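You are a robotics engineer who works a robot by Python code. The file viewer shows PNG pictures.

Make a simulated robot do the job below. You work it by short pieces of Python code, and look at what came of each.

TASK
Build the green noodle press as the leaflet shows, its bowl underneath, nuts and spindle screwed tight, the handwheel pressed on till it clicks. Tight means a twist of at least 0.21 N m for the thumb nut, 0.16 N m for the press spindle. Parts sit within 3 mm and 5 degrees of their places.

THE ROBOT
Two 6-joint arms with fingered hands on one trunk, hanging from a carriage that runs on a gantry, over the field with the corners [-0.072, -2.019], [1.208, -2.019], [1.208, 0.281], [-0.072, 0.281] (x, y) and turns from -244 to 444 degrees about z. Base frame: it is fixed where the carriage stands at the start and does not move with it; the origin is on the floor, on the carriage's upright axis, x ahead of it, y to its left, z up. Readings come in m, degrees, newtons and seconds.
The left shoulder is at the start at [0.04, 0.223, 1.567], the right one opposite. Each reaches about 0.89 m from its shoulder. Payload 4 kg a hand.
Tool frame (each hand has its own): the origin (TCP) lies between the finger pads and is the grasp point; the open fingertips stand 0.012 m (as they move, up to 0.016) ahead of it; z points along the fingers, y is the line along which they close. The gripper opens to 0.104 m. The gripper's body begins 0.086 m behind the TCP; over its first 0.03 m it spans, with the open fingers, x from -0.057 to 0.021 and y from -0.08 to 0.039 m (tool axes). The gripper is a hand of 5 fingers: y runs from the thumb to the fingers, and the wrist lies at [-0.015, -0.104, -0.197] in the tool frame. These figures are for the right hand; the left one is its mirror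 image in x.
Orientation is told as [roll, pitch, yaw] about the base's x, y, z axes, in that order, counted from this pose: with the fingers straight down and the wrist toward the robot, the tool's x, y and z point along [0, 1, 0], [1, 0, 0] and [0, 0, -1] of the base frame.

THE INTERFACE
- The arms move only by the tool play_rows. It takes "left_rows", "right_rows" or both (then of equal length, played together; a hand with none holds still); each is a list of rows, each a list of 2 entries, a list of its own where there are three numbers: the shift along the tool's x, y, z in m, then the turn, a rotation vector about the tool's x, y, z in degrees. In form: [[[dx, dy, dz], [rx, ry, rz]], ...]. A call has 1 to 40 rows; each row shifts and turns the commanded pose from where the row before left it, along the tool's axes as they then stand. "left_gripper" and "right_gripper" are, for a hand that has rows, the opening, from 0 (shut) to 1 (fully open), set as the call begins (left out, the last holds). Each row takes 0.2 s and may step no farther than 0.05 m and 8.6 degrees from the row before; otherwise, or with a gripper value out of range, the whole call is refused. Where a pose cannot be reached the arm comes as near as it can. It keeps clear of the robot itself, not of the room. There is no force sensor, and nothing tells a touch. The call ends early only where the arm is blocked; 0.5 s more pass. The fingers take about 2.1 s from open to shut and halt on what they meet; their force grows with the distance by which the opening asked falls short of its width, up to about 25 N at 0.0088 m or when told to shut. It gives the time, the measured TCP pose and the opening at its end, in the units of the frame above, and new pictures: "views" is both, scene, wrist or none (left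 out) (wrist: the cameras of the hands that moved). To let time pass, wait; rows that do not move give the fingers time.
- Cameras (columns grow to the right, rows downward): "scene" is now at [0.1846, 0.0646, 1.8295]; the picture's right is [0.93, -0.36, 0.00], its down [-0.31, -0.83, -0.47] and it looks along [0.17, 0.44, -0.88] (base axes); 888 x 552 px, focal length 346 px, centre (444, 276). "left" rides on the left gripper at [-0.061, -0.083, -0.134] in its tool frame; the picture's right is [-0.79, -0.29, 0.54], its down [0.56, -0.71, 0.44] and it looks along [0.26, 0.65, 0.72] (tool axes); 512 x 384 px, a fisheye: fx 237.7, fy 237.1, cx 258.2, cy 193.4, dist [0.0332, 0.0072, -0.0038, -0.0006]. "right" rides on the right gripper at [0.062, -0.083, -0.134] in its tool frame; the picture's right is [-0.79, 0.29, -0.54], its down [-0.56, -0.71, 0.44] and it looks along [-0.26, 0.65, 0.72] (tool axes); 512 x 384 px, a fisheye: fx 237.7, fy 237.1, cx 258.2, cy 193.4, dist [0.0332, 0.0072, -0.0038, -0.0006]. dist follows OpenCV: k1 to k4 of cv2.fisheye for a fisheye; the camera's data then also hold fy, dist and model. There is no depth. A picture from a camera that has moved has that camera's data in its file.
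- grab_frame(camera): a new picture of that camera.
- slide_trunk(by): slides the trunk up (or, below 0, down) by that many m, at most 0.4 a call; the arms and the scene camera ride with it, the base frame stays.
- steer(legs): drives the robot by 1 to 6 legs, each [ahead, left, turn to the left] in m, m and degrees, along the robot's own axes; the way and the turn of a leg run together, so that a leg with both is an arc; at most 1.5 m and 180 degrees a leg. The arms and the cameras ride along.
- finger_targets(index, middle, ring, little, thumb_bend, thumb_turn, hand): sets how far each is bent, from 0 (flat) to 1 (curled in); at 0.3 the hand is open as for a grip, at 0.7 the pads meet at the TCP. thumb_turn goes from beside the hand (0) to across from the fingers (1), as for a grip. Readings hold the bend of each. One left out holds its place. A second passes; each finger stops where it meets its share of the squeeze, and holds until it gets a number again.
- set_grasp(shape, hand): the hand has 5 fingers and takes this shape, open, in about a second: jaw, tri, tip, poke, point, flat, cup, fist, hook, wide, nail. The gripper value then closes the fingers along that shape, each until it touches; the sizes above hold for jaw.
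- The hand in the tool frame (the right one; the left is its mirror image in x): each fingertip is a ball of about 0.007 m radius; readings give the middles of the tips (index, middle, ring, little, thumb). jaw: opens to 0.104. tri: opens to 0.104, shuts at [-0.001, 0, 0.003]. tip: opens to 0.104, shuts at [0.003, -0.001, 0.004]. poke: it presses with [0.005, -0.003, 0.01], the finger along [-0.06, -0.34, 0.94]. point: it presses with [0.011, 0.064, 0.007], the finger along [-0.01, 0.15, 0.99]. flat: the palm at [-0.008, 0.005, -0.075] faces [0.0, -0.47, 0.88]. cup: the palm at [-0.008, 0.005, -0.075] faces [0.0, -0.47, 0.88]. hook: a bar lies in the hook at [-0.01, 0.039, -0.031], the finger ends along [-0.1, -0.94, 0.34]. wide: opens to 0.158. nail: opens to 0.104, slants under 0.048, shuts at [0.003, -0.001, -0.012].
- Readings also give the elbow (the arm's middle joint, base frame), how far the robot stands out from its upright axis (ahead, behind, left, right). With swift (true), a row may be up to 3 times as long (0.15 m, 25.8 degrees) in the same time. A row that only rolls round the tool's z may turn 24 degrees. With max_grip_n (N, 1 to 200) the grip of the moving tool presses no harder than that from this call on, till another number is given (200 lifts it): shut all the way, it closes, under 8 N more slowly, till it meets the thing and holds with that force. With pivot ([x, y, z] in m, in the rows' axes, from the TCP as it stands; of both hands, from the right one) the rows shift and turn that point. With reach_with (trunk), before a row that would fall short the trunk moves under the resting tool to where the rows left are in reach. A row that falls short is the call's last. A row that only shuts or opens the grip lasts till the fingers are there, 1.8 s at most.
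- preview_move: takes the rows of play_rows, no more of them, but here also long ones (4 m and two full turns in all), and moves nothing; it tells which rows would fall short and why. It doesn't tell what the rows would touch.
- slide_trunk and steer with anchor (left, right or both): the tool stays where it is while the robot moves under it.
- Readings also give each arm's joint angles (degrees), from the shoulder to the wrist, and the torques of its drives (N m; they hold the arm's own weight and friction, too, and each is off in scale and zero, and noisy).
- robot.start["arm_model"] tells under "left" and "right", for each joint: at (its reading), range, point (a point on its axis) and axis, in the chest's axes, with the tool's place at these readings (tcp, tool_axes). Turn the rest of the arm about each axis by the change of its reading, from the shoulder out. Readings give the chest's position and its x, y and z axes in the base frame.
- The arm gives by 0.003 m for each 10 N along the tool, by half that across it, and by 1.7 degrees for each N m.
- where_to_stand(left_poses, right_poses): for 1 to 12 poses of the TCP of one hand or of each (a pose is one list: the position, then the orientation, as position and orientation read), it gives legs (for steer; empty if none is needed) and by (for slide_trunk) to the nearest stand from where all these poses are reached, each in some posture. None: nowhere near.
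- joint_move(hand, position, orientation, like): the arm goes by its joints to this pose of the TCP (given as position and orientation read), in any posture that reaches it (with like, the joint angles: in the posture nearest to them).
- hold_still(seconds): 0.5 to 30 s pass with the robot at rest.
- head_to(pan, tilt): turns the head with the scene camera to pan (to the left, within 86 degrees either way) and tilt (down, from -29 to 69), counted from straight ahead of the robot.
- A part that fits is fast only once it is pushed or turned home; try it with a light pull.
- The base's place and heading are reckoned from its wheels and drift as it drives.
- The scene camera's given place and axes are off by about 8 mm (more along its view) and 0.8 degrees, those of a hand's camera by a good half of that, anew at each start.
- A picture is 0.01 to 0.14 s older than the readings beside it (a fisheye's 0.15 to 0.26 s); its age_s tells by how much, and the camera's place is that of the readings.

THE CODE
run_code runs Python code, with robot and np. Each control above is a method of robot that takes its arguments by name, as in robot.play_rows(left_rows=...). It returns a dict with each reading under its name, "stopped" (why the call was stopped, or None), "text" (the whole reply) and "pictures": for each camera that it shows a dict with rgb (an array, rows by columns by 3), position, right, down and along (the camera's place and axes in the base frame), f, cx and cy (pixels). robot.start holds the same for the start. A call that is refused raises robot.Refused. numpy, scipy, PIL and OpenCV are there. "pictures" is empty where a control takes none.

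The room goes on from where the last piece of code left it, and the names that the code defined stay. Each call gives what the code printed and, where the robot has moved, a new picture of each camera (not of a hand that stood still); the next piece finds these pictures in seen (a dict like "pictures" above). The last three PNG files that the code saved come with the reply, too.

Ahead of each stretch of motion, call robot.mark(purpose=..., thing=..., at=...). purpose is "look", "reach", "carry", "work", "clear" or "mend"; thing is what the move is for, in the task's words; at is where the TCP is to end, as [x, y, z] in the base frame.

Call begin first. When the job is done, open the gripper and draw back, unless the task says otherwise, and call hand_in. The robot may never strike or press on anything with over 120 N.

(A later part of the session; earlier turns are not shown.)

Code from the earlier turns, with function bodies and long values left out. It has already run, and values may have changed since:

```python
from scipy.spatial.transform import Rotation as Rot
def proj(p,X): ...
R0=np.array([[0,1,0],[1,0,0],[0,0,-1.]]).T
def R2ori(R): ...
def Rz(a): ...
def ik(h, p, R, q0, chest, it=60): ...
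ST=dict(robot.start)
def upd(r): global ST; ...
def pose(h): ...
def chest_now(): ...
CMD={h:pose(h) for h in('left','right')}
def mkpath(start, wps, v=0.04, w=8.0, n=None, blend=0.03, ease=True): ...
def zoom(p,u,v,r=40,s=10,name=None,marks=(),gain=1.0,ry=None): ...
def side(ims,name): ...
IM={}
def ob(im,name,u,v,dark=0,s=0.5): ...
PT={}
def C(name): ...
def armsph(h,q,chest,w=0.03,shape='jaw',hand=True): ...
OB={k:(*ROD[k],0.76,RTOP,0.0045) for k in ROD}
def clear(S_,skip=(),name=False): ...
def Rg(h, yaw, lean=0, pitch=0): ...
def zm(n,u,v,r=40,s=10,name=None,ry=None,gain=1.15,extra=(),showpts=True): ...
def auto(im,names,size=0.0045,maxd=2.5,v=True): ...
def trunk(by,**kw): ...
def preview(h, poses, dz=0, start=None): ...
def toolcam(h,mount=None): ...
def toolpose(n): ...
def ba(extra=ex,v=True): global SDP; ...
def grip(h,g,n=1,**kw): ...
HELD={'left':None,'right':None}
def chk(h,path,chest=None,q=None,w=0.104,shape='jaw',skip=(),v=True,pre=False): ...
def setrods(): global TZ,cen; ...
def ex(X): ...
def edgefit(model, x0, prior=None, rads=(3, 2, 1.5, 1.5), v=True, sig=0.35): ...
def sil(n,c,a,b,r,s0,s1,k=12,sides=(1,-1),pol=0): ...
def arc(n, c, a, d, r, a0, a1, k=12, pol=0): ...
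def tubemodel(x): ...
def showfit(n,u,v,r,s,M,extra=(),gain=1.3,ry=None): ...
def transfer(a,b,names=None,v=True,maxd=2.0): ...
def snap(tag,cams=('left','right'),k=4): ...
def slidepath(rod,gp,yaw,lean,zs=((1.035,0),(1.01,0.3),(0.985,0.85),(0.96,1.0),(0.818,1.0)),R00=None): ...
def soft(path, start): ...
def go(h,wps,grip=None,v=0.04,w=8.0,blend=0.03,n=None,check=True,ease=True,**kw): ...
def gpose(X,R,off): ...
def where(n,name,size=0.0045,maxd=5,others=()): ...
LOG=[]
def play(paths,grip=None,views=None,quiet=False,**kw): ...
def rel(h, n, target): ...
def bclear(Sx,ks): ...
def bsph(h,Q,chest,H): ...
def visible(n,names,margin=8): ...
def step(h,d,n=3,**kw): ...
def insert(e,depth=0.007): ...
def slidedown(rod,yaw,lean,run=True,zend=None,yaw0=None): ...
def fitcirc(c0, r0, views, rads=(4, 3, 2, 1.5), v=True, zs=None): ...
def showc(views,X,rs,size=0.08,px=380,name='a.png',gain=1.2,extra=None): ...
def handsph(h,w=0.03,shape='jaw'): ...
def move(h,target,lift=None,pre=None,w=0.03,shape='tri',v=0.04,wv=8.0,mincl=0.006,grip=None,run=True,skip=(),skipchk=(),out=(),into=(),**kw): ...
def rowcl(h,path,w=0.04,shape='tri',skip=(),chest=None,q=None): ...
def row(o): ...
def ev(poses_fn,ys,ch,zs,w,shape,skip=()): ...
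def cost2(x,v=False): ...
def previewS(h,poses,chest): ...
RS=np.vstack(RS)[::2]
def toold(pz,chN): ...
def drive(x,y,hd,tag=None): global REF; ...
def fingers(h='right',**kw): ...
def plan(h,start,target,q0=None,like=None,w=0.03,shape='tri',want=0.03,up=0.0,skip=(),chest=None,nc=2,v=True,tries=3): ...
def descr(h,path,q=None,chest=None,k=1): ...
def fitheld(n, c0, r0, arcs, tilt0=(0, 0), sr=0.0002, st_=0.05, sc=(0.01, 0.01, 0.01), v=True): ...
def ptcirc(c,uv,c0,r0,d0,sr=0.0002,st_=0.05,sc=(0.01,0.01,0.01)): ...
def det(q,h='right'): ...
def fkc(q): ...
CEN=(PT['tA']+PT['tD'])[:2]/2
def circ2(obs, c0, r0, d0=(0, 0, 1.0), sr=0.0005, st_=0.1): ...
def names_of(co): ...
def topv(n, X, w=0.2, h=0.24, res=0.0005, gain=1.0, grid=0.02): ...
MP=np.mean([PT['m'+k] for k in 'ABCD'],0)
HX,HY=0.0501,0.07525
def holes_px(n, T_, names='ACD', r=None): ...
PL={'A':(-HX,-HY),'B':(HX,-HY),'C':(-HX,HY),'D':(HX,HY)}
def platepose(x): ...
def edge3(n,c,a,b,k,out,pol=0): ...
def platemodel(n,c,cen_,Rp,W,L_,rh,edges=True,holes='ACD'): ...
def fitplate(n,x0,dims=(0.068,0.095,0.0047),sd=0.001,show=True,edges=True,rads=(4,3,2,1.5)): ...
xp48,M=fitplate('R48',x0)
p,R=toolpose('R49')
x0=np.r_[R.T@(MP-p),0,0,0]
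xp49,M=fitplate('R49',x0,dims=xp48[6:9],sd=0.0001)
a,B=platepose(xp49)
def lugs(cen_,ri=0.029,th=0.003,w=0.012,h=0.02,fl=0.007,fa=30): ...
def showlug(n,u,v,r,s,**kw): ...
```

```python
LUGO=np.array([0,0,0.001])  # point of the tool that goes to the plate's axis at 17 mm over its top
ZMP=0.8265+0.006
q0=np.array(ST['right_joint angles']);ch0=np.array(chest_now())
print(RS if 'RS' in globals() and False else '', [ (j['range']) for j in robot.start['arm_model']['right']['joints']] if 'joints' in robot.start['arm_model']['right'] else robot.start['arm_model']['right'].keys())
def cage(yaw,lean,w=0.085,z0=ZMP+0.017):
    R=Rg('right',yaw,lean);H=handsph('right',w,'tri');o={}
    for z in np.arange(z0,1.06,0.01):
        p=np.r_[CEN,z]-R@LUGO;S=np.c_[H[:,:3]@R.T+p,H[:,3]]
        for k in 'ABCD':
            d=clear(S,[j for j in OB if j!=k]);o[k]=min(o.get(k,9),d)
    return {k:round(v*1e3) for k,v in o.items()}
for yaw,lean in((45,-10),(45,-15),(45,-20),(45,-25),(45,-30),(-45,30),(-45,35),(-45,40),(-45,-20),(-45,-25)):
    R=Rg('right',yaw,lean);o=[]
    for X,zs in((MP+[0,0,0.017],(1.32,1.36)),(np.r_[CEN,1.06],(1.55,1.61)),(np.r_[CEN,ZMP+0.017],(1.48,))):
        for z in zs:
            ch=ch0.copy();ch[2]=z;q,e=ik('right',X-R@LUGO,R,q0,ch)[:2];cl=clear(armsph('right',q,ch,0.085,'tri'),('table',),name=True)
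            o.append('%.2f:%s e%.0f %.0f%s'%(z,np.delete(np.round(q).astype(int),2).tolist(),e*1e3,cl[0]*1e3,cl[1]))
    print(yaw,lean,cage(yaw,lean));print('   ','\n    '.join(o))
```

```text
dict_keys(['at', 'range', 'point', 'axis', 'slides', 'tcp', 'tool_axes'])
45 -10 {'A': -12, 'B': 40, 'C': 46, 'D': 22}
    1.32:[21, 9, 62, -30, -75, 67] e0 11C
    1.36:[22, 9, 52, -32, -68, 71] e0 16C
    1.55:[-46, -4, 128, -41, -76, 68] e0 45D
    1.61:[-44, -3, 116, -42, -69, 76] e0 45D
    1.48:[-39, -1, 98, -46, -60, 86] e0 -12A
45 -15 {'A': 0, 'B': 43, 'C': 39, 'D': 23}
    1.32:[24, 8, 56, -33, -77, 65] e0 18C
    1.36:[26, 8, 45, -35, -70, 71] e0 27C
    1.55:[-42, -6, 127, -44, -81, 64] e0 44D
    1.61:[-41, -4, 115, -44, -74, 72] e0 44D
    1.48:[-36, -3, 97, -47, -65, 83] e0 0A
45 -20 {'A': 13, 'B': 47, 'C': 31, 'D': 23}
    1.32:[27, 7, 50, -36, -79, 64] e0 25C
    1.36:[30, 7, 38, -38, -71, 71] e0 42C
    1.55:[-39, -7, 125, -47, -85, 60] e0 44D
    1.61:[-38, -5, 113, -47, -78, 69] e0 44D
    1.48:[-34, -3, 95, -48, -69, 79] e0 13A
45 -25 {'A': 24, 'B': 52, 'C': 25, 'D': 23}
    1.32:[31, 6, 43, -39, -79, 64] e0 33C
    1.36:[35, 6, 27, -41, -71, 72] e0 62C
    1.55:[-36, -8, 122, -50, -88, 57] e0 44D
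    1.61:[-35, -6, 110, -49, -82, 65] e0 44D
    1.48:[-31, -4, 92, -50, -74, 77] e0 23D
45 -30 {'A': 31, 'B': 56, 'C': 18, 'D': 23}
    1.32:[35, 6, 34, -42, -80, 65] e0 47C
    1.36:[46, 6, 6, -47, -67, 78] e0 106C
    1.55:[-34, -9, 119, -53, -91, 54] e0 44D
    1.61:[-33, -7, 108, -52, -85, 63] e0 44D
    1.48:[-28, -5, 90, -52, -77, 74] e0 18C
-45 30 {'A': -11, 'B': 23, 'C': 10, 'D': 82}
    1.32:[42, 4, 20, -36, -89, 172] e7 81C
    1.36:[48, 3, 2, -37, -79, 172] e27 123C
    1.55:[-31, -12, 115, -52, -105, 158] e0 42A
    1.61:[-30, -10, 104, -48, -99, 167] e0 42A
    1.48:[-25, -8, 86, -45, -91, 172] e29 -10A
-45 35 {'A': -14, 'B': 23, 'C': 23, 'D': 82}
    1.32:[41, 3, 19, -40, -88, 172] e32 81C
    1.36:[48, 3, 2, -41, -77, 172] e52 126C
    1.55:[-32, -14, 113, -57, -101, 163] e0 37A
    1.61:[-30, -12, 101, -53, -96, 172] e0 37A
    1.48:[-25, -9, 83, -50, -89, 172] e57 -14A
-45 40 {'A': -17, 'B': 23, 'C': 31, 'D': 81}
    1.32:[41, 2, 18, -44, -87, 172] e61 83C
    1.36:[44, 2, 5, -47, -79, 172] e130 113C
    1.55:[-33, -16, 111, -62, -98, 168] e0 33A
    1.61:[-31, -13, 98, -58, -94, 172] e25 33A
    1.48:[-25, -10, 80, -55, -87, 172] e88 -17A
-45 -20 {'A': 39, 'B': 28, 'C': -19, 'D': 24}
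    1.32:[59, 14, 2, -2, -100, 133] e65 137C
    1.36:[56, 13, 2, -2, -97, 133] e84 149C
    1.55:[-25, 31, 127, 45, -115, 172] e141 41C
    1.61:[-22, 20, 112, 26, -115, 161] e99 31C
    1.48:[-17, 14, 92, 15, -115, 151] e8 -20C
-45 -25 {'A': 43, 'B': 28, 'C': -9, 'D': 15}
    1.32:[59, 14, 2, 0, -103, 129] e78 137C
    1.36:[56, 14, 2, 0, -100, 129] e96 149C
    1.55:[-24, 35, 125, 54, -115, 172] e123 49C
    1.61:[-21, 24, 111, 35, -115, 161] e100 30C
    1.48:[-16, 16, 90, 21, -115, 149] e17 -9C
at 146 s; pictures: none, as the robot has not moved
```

```python
MP=p+R@a
RM=Rg('right',45,-23)
hov=rel('right','R49',(MP+[0,0,0.017]-RM@LUGO-RM[:,2]*0.045+[0,0,0.005],RM));print(hov[0])
p0,R0_=CMD['right']
path=soft(mkpath(CMD['right'],[(p0+[0,0,0.025],R0_),hov],0.03,8,blend=0.015),CMD['right'])
c=chk('right',path,w=0.15,shape='jaw',pre=True,skip=('table',));rowcl('right',path,w=0.15,shape='jaw',skip=('table',));descr('right',path)
```

```text
[0.1467 0.9111 0.8333]
chk right n 9 err 0.0000 margin 27 step 8 clear 0.033 C row 1 end [ 32.   6.   0.  50. -38. -85.  60.]  | every row is in reach
36:C 33:C 34:C 36:C 37:C 38:C 39:C 40:C 40:C
[0.164 0.904 0.775] [-0. -0.  0.] [ 35.   8.  38. -29. -85. 112.]
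[0.162 0.904 0.793] [-2. -1.  4.] [ 34.   8.  43. -30. -88. 107.]
[0.16  0.905 0.799] [-5. -2. 10.] [ 34.   7.  43. -32. -88.  99.]
[0.157 0.906 0.806] [-9. -2. 17.] [ 34.   7.  44. -33. -88.  92.]
[0.155 0.908 0.812] [-12.  -2.  24.] [ 33.   7.  46. -35. -87.  84.]
[0.152 0.909 0.819] [-16.  -2.  31.] [ 33.   6.  47. -36. -87.  77.]
[0.15  0.91  0.825] [-19.  -1.  37.] [ 33.   6.  48. -37. -86.  69.]
[0.148 0.911 0.831] [-22.  -0.  43.] [ 33.   6.  50. -38. -85.  63.]
[0.147 0.911 0.833] [-23.   0.  45.] [ 32.   6.  50. -38. -85.  60.]
at 148 s; pictures: scene
```

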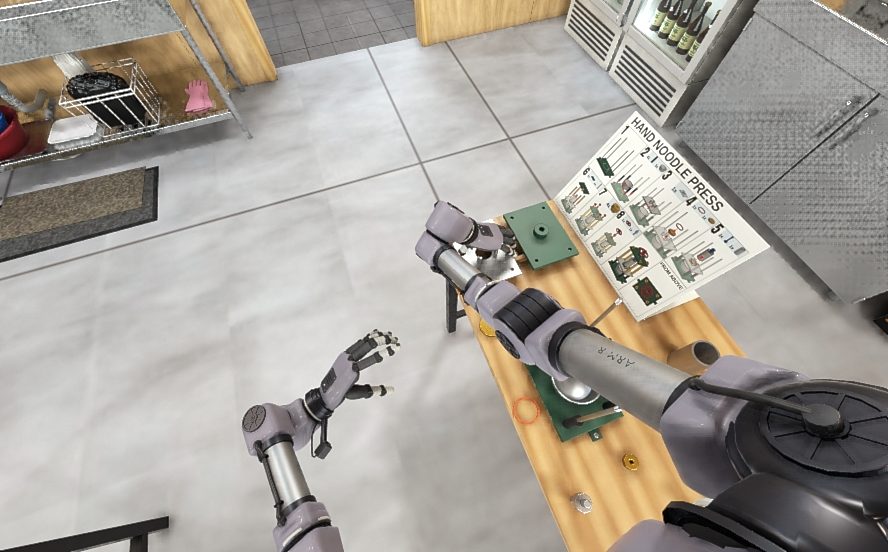

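```python
robot.mark(purpose='mend',thing='middle plate',at=[float(v) for v in MP+[0,0,0.017]])
play({'right':path},{'right':1.0})
r=upd(robot.set_grasp(shape='tip',hand='right'));print(ST['right_fingertips'],ST['right_bend'],ST['right_grip_width'])
snap('50')
side([zm('R50',256,192,190,2.05,ry=190),zm('L50',275,225,50,7.8,showpts=False)],'a.png')
```

```text
right [0.1498 0.9126 0.8359] [-22.9, 0.4, 45.1] err mm [3.1 1.5 2.6] deg 0.22 w 0.1574 q [32.3, 6.1, 0.0, 50.9, -37.2, -85.3, 59.5]
[[0.0109, 0.058, 0.0029], [-0.0105, -0.0029, -0.0461], [-0.0261, -0.0073, -0.0501], [-0.0418, -0.0094, -0.0567], [0.0, -0.0609, 0.0019]] [0.3, 0.92, 0.92, 0.93, 0.33, 0.98] 0.1041
at 151 s; pictures: scene, right, a.png
```

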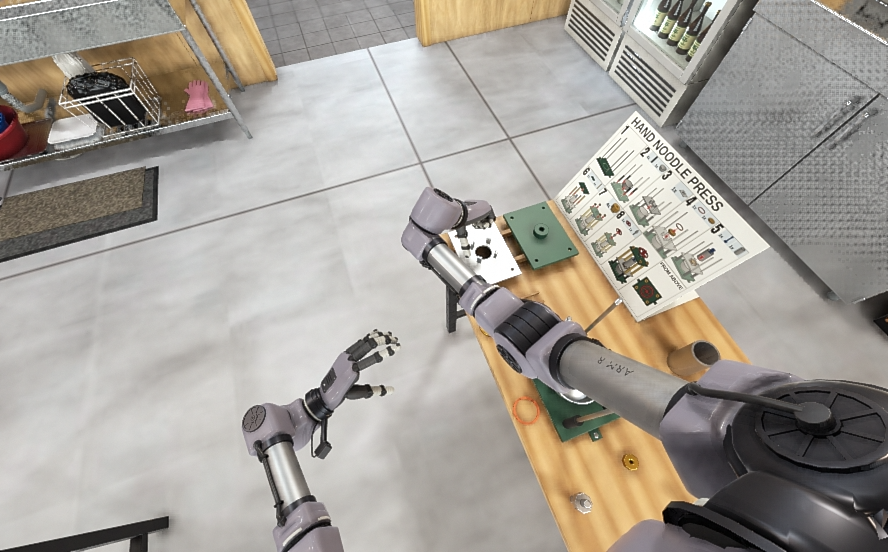

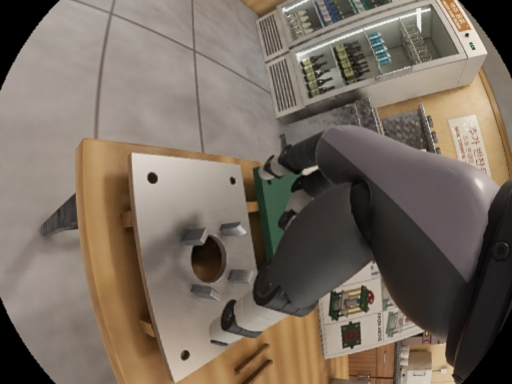

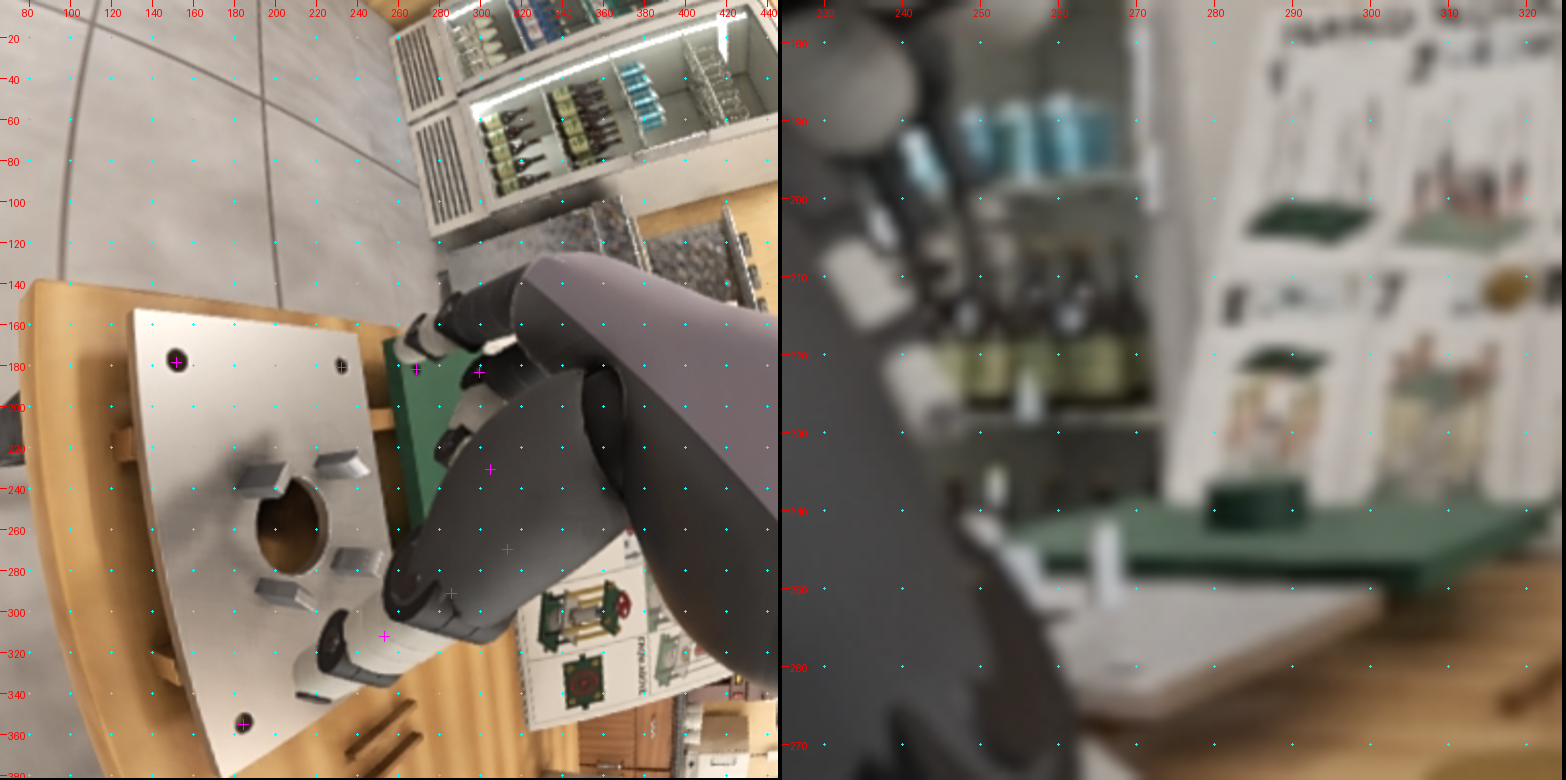

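```python
DM=np.array([0.0681,0.095,0.0047])
def platemodel2(n,c,cen_,Rp,dims,holes='ACD',segs=()):
    W,L_,rh=dims;X=lambda a,b:cen_+Rp@[a,b,0.];M=[]
    for k in holes: M+=arc(n,c,X(*PL[k]),Rp[:,2],rh,0,345,24,pol=1)
    for sd_,a,b in segs:
        k=max(5,int(abs(b-a)/0.005))
        if sd_[1]=='x': s=1 if sd_[0]=='+' else -1;M+=edge3(n,c,X(s*W,a),X(s*W,b),k,s*Rp[:,0])
        else: s=1 if sd_[0]=='+' else -1;M+=edge3(n,c,X(a,s*L_),X(b,s*L_),k,s*Rp[:,1])
    return M
def fitplate2(n,a0,B0,dims=DM,holes='ACD',segs=(('+y',-0.064,0.064),('+x',0.09,0.05),('-x',0.09,-0.09)),sd=0.0001,rads=(4,3,2,1.5),v=True):
    tc=toolcam('right');pp=lambda x:(x[:3],Rot.from_rotvec(x[3:6]*10).as_matrix()@B0)
    def model(x): return platemodel2(n,tc,*pp(x),x[6:9],holes,segs)
    x=edgefit(model,np.r_[a0,0,0,0,dims],prior=lambda y:(y[6:9]-dims)/sd,rads=rads,v=v)
    return (*pp(x),model(x))
p,R=toolpose('R50');a,B,M=fitplate2('R50',R.T@(MP-p),R.T)
print(p+R@a,MP,np.degrees(Rot.from_matrix(R@B).as_rotvec()))
showfit('R50',200,268,116,3.4,M).save('a.png')
RM=Rg('right',45,-22)@Rz(6.2);LUGO=np.array([0.0047,0,0.0015])
H=handsph('right',0.085,'tri');o={}
for z in np.arange(ZMP+0.017,1.06,0.01):
    S=np.c_[H[:,:3]@RM.T+np.r_[CEN,z]-RM@LUGO,H[:,3]]
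    for k in 'ABCD': o[k]=min(o.get(k,9),round(1e3*clear(S,[j for j in OB if j!=k])))
print(o)
for t in((0.0093,0.043,0.007),(0,-0.043,0.007)): print(RM@(np.array(t)-LUGO)+[0,0,0.017])
```

```text
fit mm [ 5.79 -0.59 69.   -0.5  -3.15  1.1  68.23 94.99  4.4 ] sd [0.08 0.22 0.24 0.3  0.75 0.18 0.1  0.09 0.07] rms 1.36
[0.165  0.8962 0.7705] [0.1625 0.8984 0.7721] [-0.9176 -1.6373 -0.46  ]
{'A': 9, 'B': 9, 'C': 9, 'D': 9}
[0.0321 0.0291 0.0119]
[-0.0291 -0.0321  0.0119]
at 151 s; pictures: a.png
```

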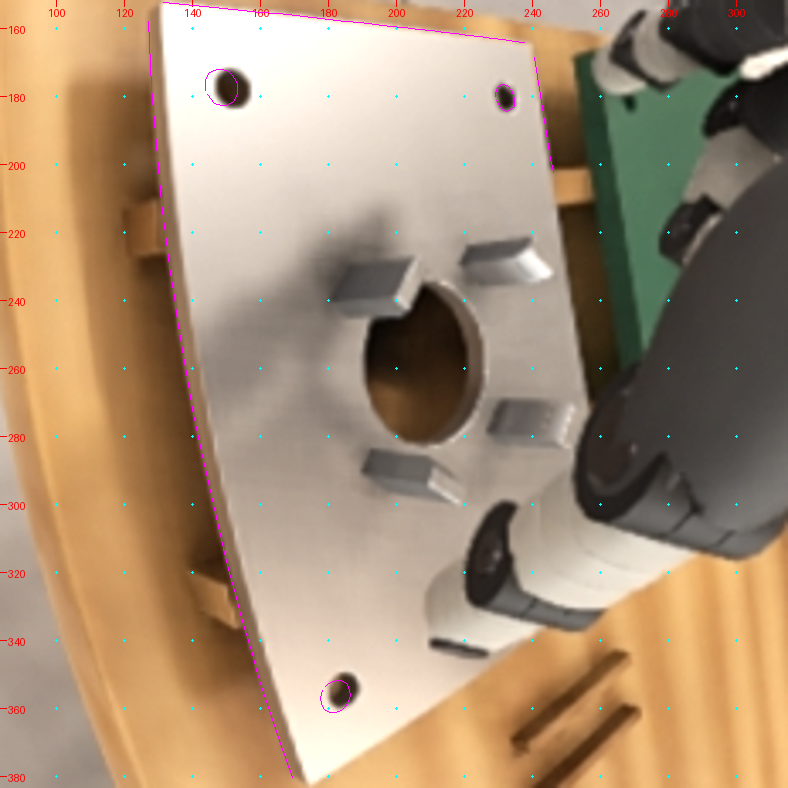

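```python
MP=np.mean([PT['m'+k] for k in 'ABCD'],0)
auto('R50',['mA','mC','mD']);ba(ex,v=False);MP=np.mean([PT['m'+k] for k in 'ABCD'],0)
p,R=toolpose('R50');a,B,M=fitplate2('R50',R.T@(MP-p),R.T,rads=(2,1.5,1.5))
print(p+R@a,MP,np.degrees(Rot.from_matrix(R@B).as_rotvec()),p-CMD['right'][0])
showfit('R50',200,268,116,3.4,M).save('a.png')
o={}
for z in np.arange(ZMP+0.017,1.06,0.01):
    S=np.c_[H[:,:3]@RM.T+np.r_[CEN,z]-RM@LUGO,H[:,3]]
    for k in 'ABCD': o[k]=min(o.get(k,99),round(1e3*clear(S,[j for j in OB if j!=k])))
print(o)
```

```text
R50 mA(0.6,-0.0) mC(0.4,-0.4) mD(0.3,-0.4)
fit mm [ 4.32  1.25 71.16 -0.28  0.73 -0.12 68.11 94.98  4.62] sd [0.05 0.1  0.13 0.17 0.37 0.12 0.07 0.08 0.04] rms 0.52
[0.1677 0.8958 0.7685] [0.1677 0.8958 0.7686] [0.3822 0.2074 0.1251] [0.0038 0.0007 0.0025]
{'A': 17, 'B': 42, 'C': 33, 'D': 22}
at 151 s; pictures: a.png
```

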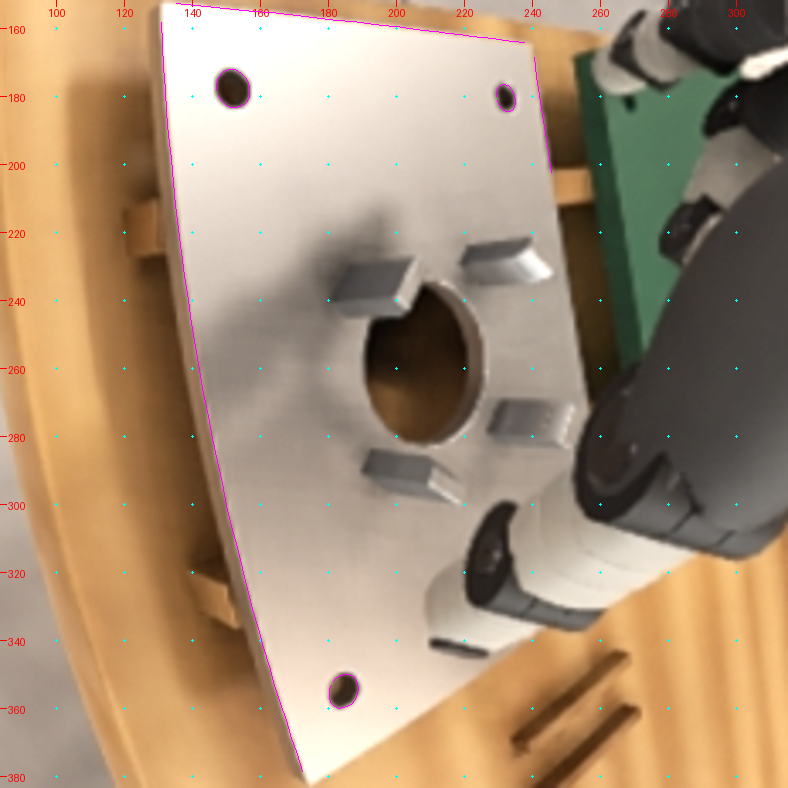

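```python
tg=rel('right','R50',gpose(MP+[0,0,0.017],RM,LUGO));print(tg[0])
path=soft(mkpath(CMD['right'],[(tg[0]-RM[:,2]*0.02,tg[1]),tg],0.02,5,blend=0.01),CMD['right'])
c=chk('right',path,w=0.1,shape='tri',pre=True,skip=('table',));assert c['ok'] and c['cl']>0.02
robot.mark(purpose='reach',thing='middle plate',at=[float(v) for v in tg[0]])
play({'right':path},{'right':0.82})
snap('51');print(ST['right_fingertips'])
p,R=pose('right');a,B,M=fitplate2('R51',R.T@(MP-p),R.T,holes='CD',segs=(('+y',-0.064,0.064),('+x',0.09,0.06),('-x',0.09,-0.06)))
for i in(0,4): print('tip in plate frame',(B.T@(np.array(ST['right_fingertips'][i])-a))@Rz(45)*1e3)
showfit('R51',240,250,133,3,M).save('a.png')
```

```text
[0.1662 0.8921 0.7862]
chk right n 6 err 0.0001 margin 29 step 4 clear 0.034 C row 5 end [ 30.   6.   0.  44. -40. -81.  71.]  | every row is in reach
right [0.169  0.894  0.7889] [-21.9, -2.4, 39.3] err mm [2.8 1.9 2.7] deg 0.26 w 0.0839 q [29.9, 6.5, 0.0, 44.8, -39.1, -81.3, 70.5]
[[0.0088, 0.0418, 0.0059], [-0.01, -0.0034, -0.0534], [-0.0262, -0.0063, -0.0605], [-0.0424, -0.0086, -0.0658], [-0.0002, -0.0416, 0.0038]]
fit mm [10.83 -0.47 19.27 -0.32  0.23  0.27 68.07 94.97  4.74] sd [0.11 0.36 0.37 0.2  0.43 0.18 0.08 0.09 0.04] rms 0.53
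tip in plate frame [41.8497 -0.9762 14.7507]
tip in plate frame [-42.0304  -0.3052  16.9081]
at 153 s; pictures: scene, right, a.png
```

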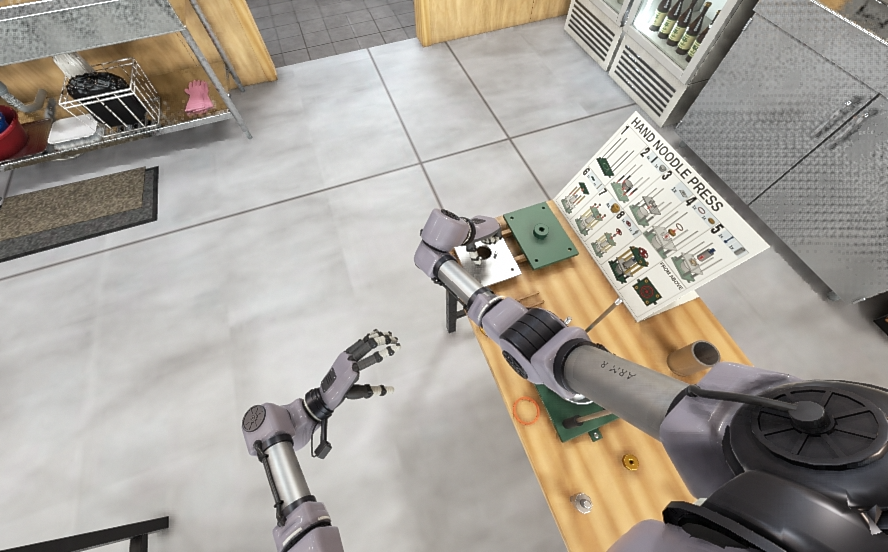

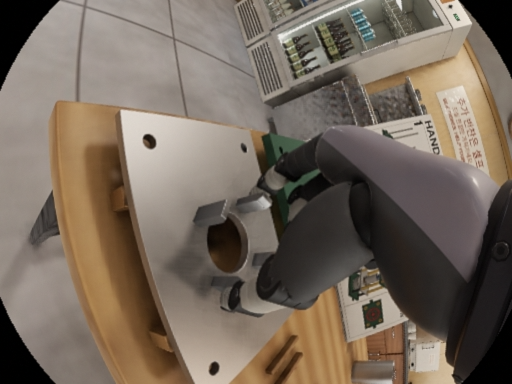

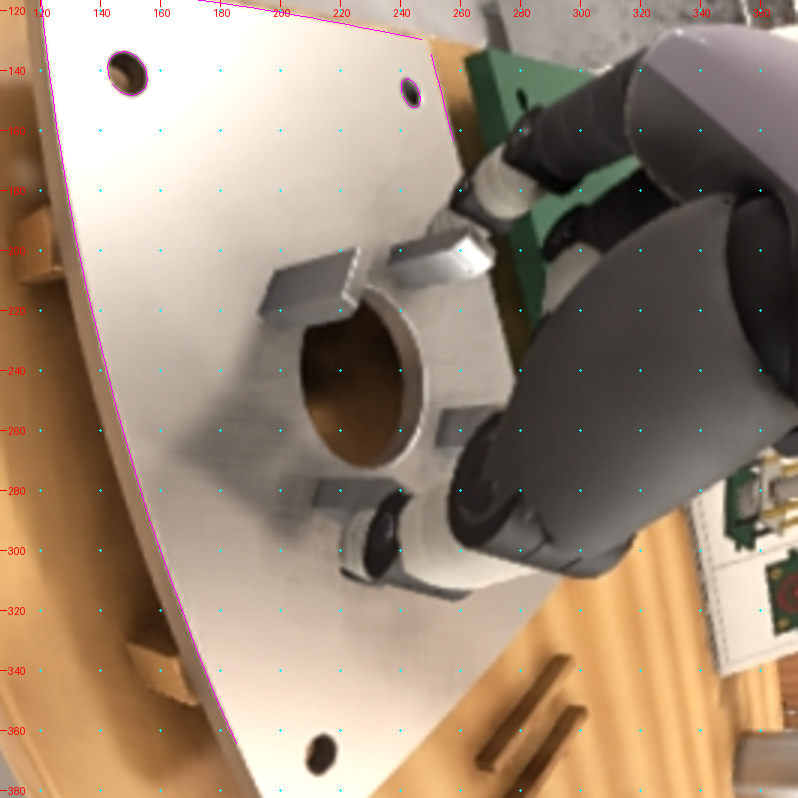

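```python
grip('right',0.0,n=3,max_grip_n=25)
robot.mark(purpose='carry',thing='middle plate',at=[float(CEN[0]),float(CEN[1]),0.85])
step('right',[0,0,0.011],3);print(ST['right_fingertips'],ST['right_grip_width'],ST['right_joint torques'],LOG[-2]['tq'])
snap('52');SG=(('+y',-0.064,0.064),('+x',0.09,0.06),('-x',0.09,-0.06))
side([zoom(IM['R52'],240,250,133,3),zm('L52',275,240,35,11.4,showpts=False)],'a.png')
```

```text
w 0.0818 tips [[0.009, 0.0408, 0.0057], [-0.0103, -0.0022, -0.058], [-0.0266, -0.004, -0.0643], [-0.0426, -0.0082, -0.0707], [-0.0012, -0.0404, 0.0034]] bend [0.43, 1.0, 1.0, 1.0, 0.39, 1.0] t 153.9
right [0.1695 0.8921 0.7983] [-21.9, -2.4, 39.4] err mm [3.3 0.  1.1] deg 0.21 w 0.0818 q [29.2, 6.6, 0.0, 47.8, -38.7, -83.0, 69.0]
[[0.009, 0.0408, 0.0057], [-0.0103, -0.0022, -0.058], [-0.0266, -0.004, -0.0643], [-0.0426, -0.0082, -0.0707], [-0.0012, -0.0404, 0.0034]] 0.0818 [17.77, 5.36, -0.21, 8.4, -2.2, -0.23, 0.25] [16.17  2.91  0.09  6.75 -1.4  -0.17  0.2 ]
at 155 s; pictures: scene, right, a.png
```

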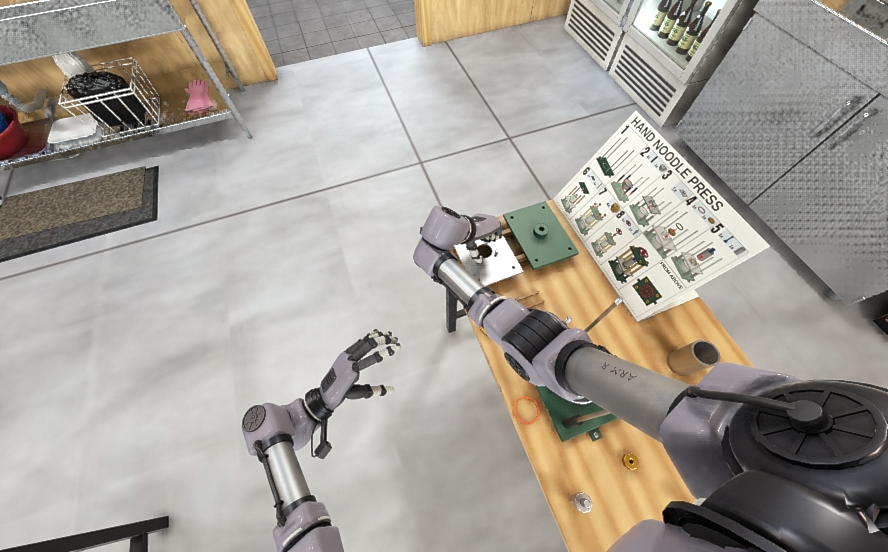

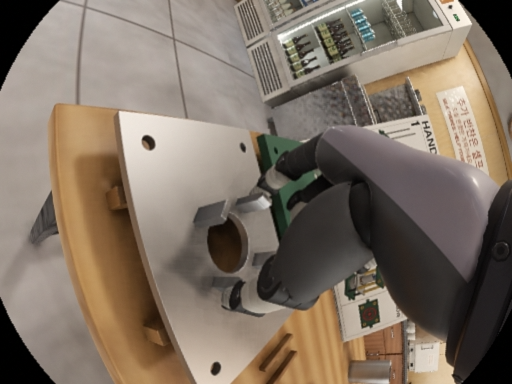

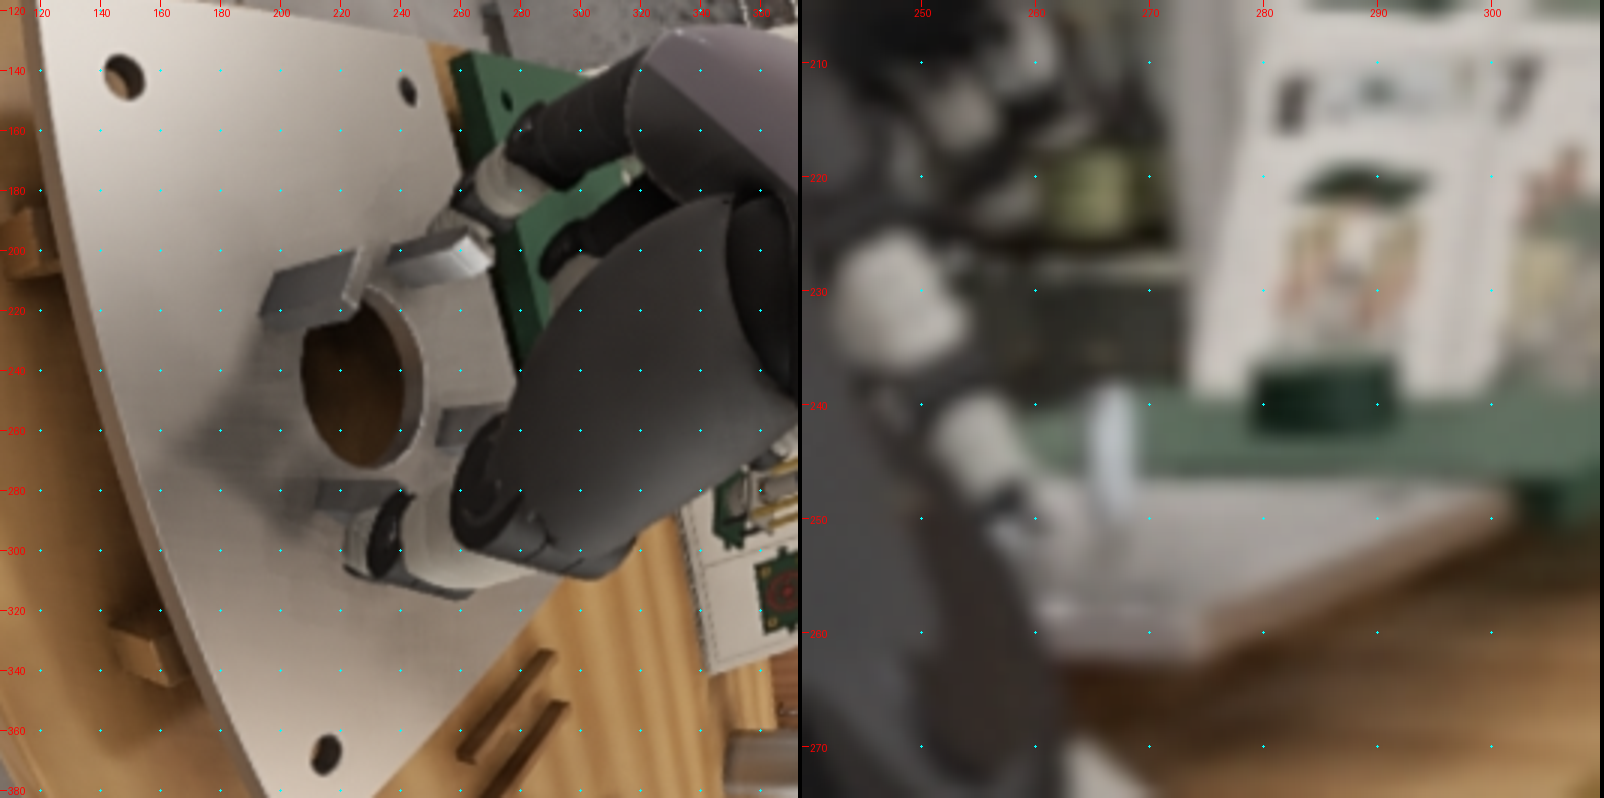

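```python
a,B,M=fitplate2('R52',a,B,holes='ACD',segs=SG);pa,pB=a.copy(),B.copy()
p,R=pose('right');print(p+R@a,np.degrees(Rot.from_matrix(R@B).as_rotvec()))
g=np.array([[x,y,-0.003] for x in np.linspace(-0.065,0.065,8) for y in np.linspace(-0.092,0.092,11)])
HELD['right']=np.c_[g@pB.T+pa,np.full(len(g),0.004)]
def platetarget(X,a,B): R_=B.T;return (np.asarray(X)-R_@a,R_)
tgt=platetarget(np.r_[CEN,1.0645],pa,pB);print(tgt[0],R2ori(tgt[1]))
st=(CMD['right'][0]+[0,0,0.29],CMD['right'][1]);ch=np.array(chest_now());ch[2]+=0.29
path=soft(mkpath(st,[tgt],0.035,8),st);c=chk('right',path,chest=ch,w=0.08,shape='tri');print(preview('right',path,dz=0.29).split('\n')[0])
```

```text
fit mm [10.32 -1.08 18.41  0.1  -0.15 -1.48 68.09 94.93  4.73] sd [0.05 0.09 0.09 0.12 0.33 0.13 0.06 0.08 0.04] rms 0.62
[0.1676 0.8941 0.7773] [-0.0737  0.1271  0.7883]
[0.2198 0.5143 1.0855] [-21.9227  -2.5451  38.6126]
chk right n 14 err 0.0000 margin 17 step 9 clear 0.056 C row 8 end [-36.  -6.   0. 115. -50. -86.  70.] held 0.039 A row 13
every row is in reach
at 155 s; pictures: scene
```

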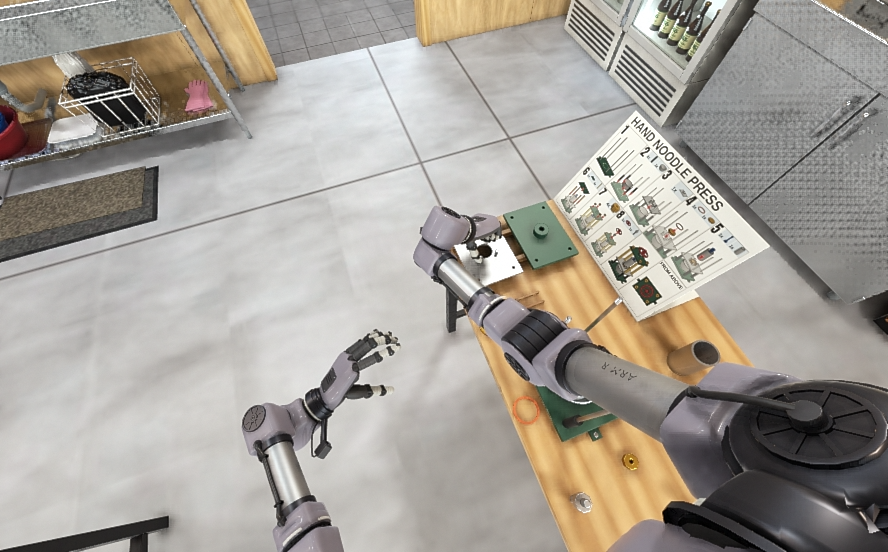

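```python
trunk(0.29)
snap('53',cams=('right',));a,B,M=fitplate2('R53',pa,pB,holes='ACD',segs=SG)
print('slip',(a-pa)*1e3,np.degrees(Rot.from_matrix(B@pB.T).as_rotvec()))
assert np.linalg.norm(a-pa)<0.002
pa,pB=a,B;tgt=platetarget(np.r_[CEN,1.0645],pa,pB)
go('right',[(tgt[0]-[0.002,0.001,0],tgt[1])],v=0.035)
snap('54');a,B,M=fitplate2('R54',pa,pB,holes='ACD',segs=SG);print('slip',(a-pa)*1e3,np.degrees(Rot.from_matrix(B@pB.T).as_rotvec()))
side([zm('R54',200,215,168,2.35),zm('L54',420,270,90,4.4)],'a.png')
```

```text
trunk [-0.0664, 0.2484, 1.6114] 0.29000000000000004
left [-0.1453  0.6616  1.1417] [-50.2, -50.5, 56.6] err mm [ 0.7 -0.2  0.6] deg 0.29 w 0.1037 q [19.9, -8.1, 0.0, 55.0, 90.2, -90.9, -75.4]
right [0.1693 0.8924 1.0885] [-22.0, -2.4, 39.4] err mm [3.1 0.3 1.3] deg 0.13 w 0.0817 q [29.2, 6.6, 0.0, 47.9, -38.7, -83.1, 68.9]
fit mm [10.96 -1.07 18.49 -0.1  -0.35  1.58 68.12 94.91  4.76] sd [0.05 0.09 0.09 0.11 0.32 0.12 0.06 0.08 0.04] rms 0.67
slip [0.6465 0.0136 0.0793] [-0.0566 -0.201   0.9058]
right [0.222  0.5121 1.0891] [-21.9, -2.4, 39.4] err mm [ 3.6 -0.8  3.3] deg 0.29 w 0.0816 q [-37.2, -6.1, 0.0, 116.1, -49.2, -85.3, 69.2]
fit mm [11.07 -1.18 18.81  0.14 -0.41 -0.49 68.12 94.98  4.73] sd [0.05 0.09 0.09 0.13 0.35 0.13 0.06 0.08 0.04] rms 0.75
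slip [ 0.1058 -0.1072  0.3265] [ 0.0816 -0.2339 -0.2782]
at 162 s; pictures: scene, right, left, a.png
```

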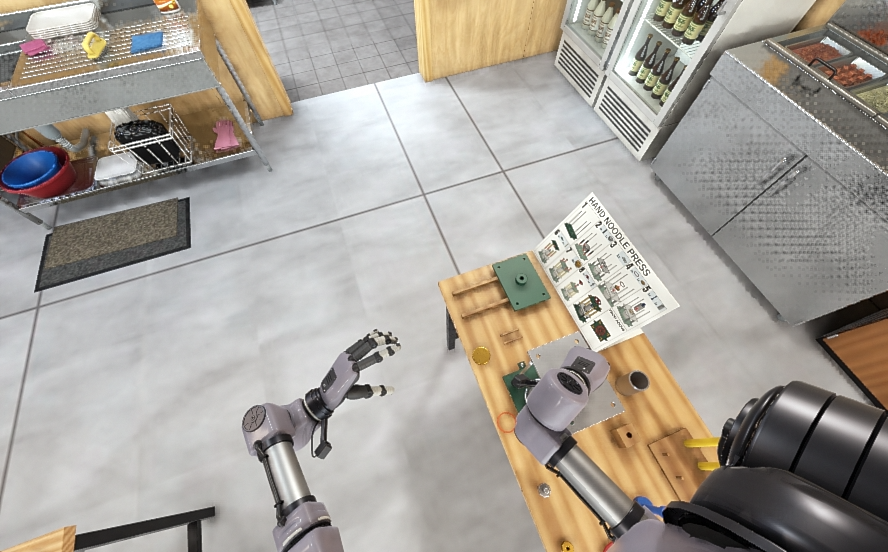

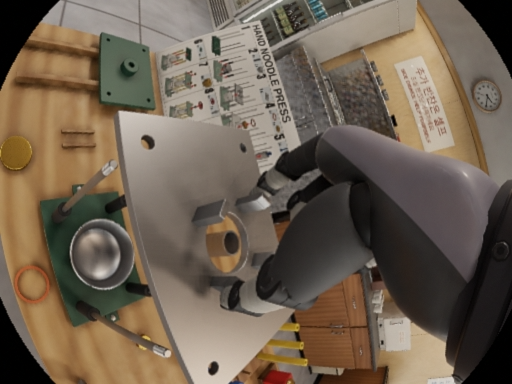

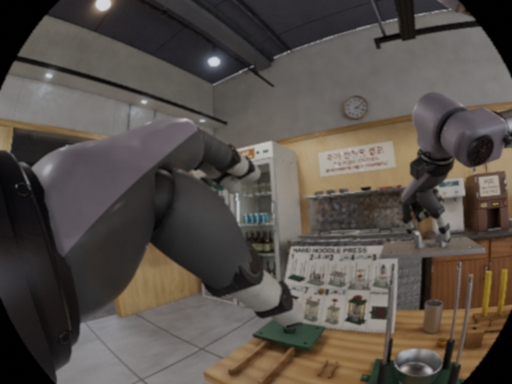

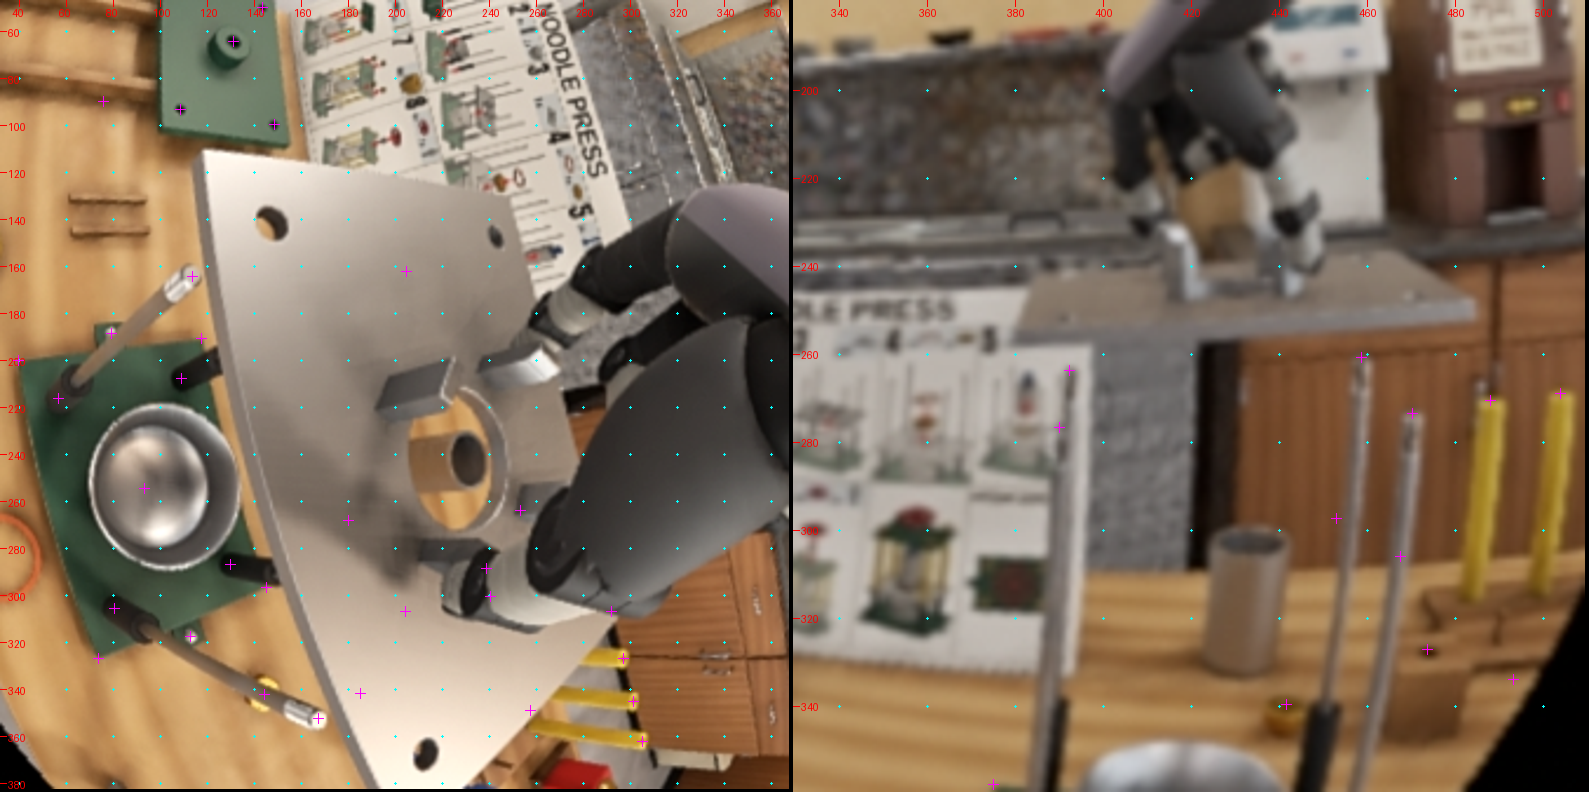

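```python
auto('R54',['gA','gB','gC','gD','boss','sL','sR'])
side([zm('R54',113,165,12,16),zm('R54',166,352,12,16),zm('R54',41,200,12,16),zm('R54',74,326,12,16)],'a.png')
```

```text
R54 gA(0.1,0.2) gB(0.1,0.1) gC(0.1,0.3) gD(0.1,0.2) boss(0.2,0.2) sL MISS sR MISS
at 162 s; pictures: a.png
```

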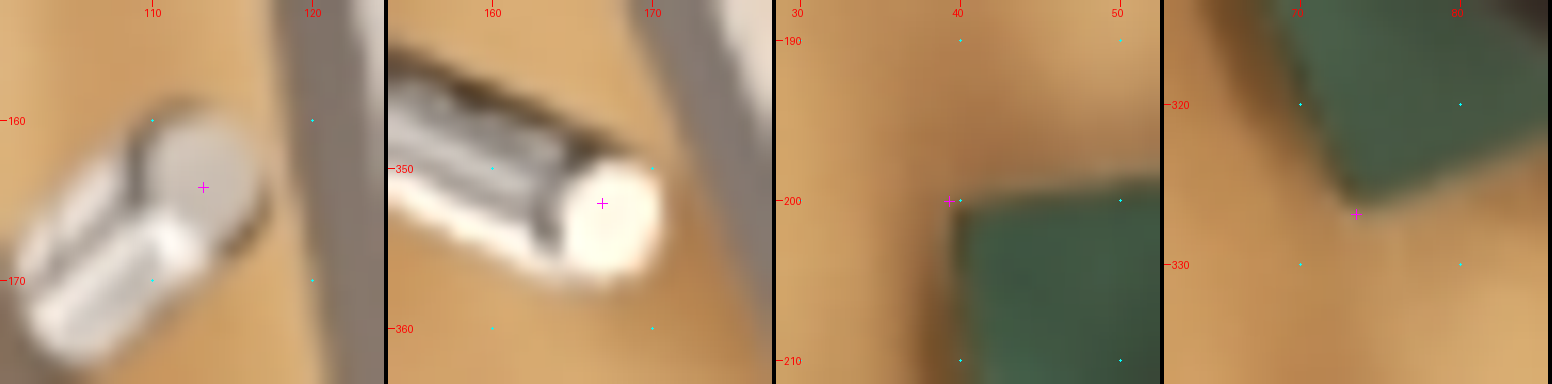

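```python
ob('R54','tC',113.0,163.3,s=0.3);ob('R54','tA',167.3,353.0,s=0.3);ob('R54','bC',39.8,200.2);ob('R54','bA',73.7,326.8);ba(ex,v=False);setrods()
def holeerr(n,a,B,th=0.006):
    p,R=toolpose(n);c_=p+R@a;Rp=R@B;E={k:c_+Rp@[*PL[k],-th]-PT['t'+k] for k in 'ABCD'}
    rc=np.mean([PT['t'+k] for k in 'ABCD'],0);yr=np.arctan2(*((PT['tC']+PT['tD']-PT['tA']-PT['tB'])[[1,0]]))-np.pi/2
    print('holes-tips mm',{k:(v*1e3).round(1).tolist() for k,v in E.items()},'rot',np.degrees(Rot.from_matrix(Rp).as_rotvec()-[0,0,yr]).round(2))
    return rc,Rz(np.degrees(yr))
rc,Ry=holeerr('R54',a,B);print({k:PT['t'+k] for k in 'ABCD'},PL)
print(toolpose('R54')[0]-CMD['right'][0],toolpose('R54')[0]-pose('right')[0])
```

```text
holes-tips mm {'A': [3.3, -1.5, 41.6], 'B': [3.4, -1.1, 42.1], 'C': [2.6, -1.5, 41.3], 'D': [2.7, -1.1, 41.6]} rot [-0.17 -0.22  0.25]
{'A': array([0.1679, 0.4405, 1.0194]), 'B': array([0.268 , 0.4405, 1.0194]), 'C': array([0.1678, 0.591 , 1.0194]), 'D': array([0.2679, 0.5911, 1.0194])} {'A': (-0.0501, -0.07525), 'B': (0.0501, -0.07525), 'C': (-0.0501, 0.07525), 'D': (0.0501, 0.07525)}
[ 0.0048 -0.0008  0.0029] [ 0.0012 -0.     -0.0004]
at 162 s; pictures: none, as the robot has not moved
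```

```python
pa,pB=a,B
def platego(n,a,B,dz,th=0.006):
    R_=Ry@B.T;X=rc+[0,0,th+dz];return rel('right',n,(X-R_@a,R_))
tg=platego('R54',pa,pB,0.0045)
go('right',[(tg[0]+[0,0,0.018],tg[1]),tg],v=0.012,blend=0.005)
snap('55');transfer('R54','R55',names=['gA','gB','gC','gD','boss','bA','bC']);ba(ex,v=False)
a,B,M=fitplate2('R55',pa,pB,holes='ACD',segs=SG);print('slip',(a-pa)*1e3,np.degrees(Rot.from_matrix(B@pB.T).as_rotvec()))
holeerr('R55',a,B)
def rodfit(n,rods='AC',zs=(0.93,0.985),v=True):
    c=C(n)
    def model(x): return sum([sil(n,c,np.r_[PT['t'+k][:2]+x[:2],zs[1]],np.r_[PT['t'+k][:2]+x[:2],zs[0]],x[2],0,1,14) for k in rods],[])
    x=edgefit(model,[0,0,0.004],prior=lambda y:np.r_[y[:2]/0.002,(y[2]-0.004)/0.0002],rads=(2,1.5,1.5),v=v);return x[:2],model(x)
d,M2=rodfit('R55');rodfit('R54')
side([showfit('R55',160,250,133,3,M+M2),zm('L55',430,275,60,6.6)],'a.png')
```

```text
right [0.2187 0.5146 1.0511] [-21.5, -2.0, 39.4] err mm [3.3 0.5 2.5] deg 0.24 w 0.0816 q [-35.5, -5.9, 0.0, 108.3, -49.3, -81.3, 74.1]
R55 gA(0.3,-0.3) gB(0.2,-0.2) gC(0.3,-0.1) gD(0.1,-0.0) boss(0.3,-0.2) bC(1.0,-1.1) bA(0.0,-1.0)
fit mm [11.08 -1.14 18.88  0.03 -0.07  0.1  68.13 94.98  4.71] sd [0.05 0.09 0.09 0.12 0.34 0.13 0.06 0.08 0.03] rms 0.65
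slip [0.0107 0.0339 0.0643] [ 0.018  -0.0409  0.0563]
holes-tips mm {'A': [-2.9, 0.2, 5.7], 'B': [-2.8, 0.3, 5.3], 'C': [-3.2, 0.2, 5.2], 'D': [-3.1, 0.3, 4.7]} rot [-0.2   0.27  0.11]
fit mm [-0.14  0.31  3.82] sd [0.08 0.07 0.05] rms 0.78
fit mm [ 0.03 -0.06  3.83] sd [0.09 0.08 0.06] rms 0.64
at 164 s; pictures: scene, right, a.png
```

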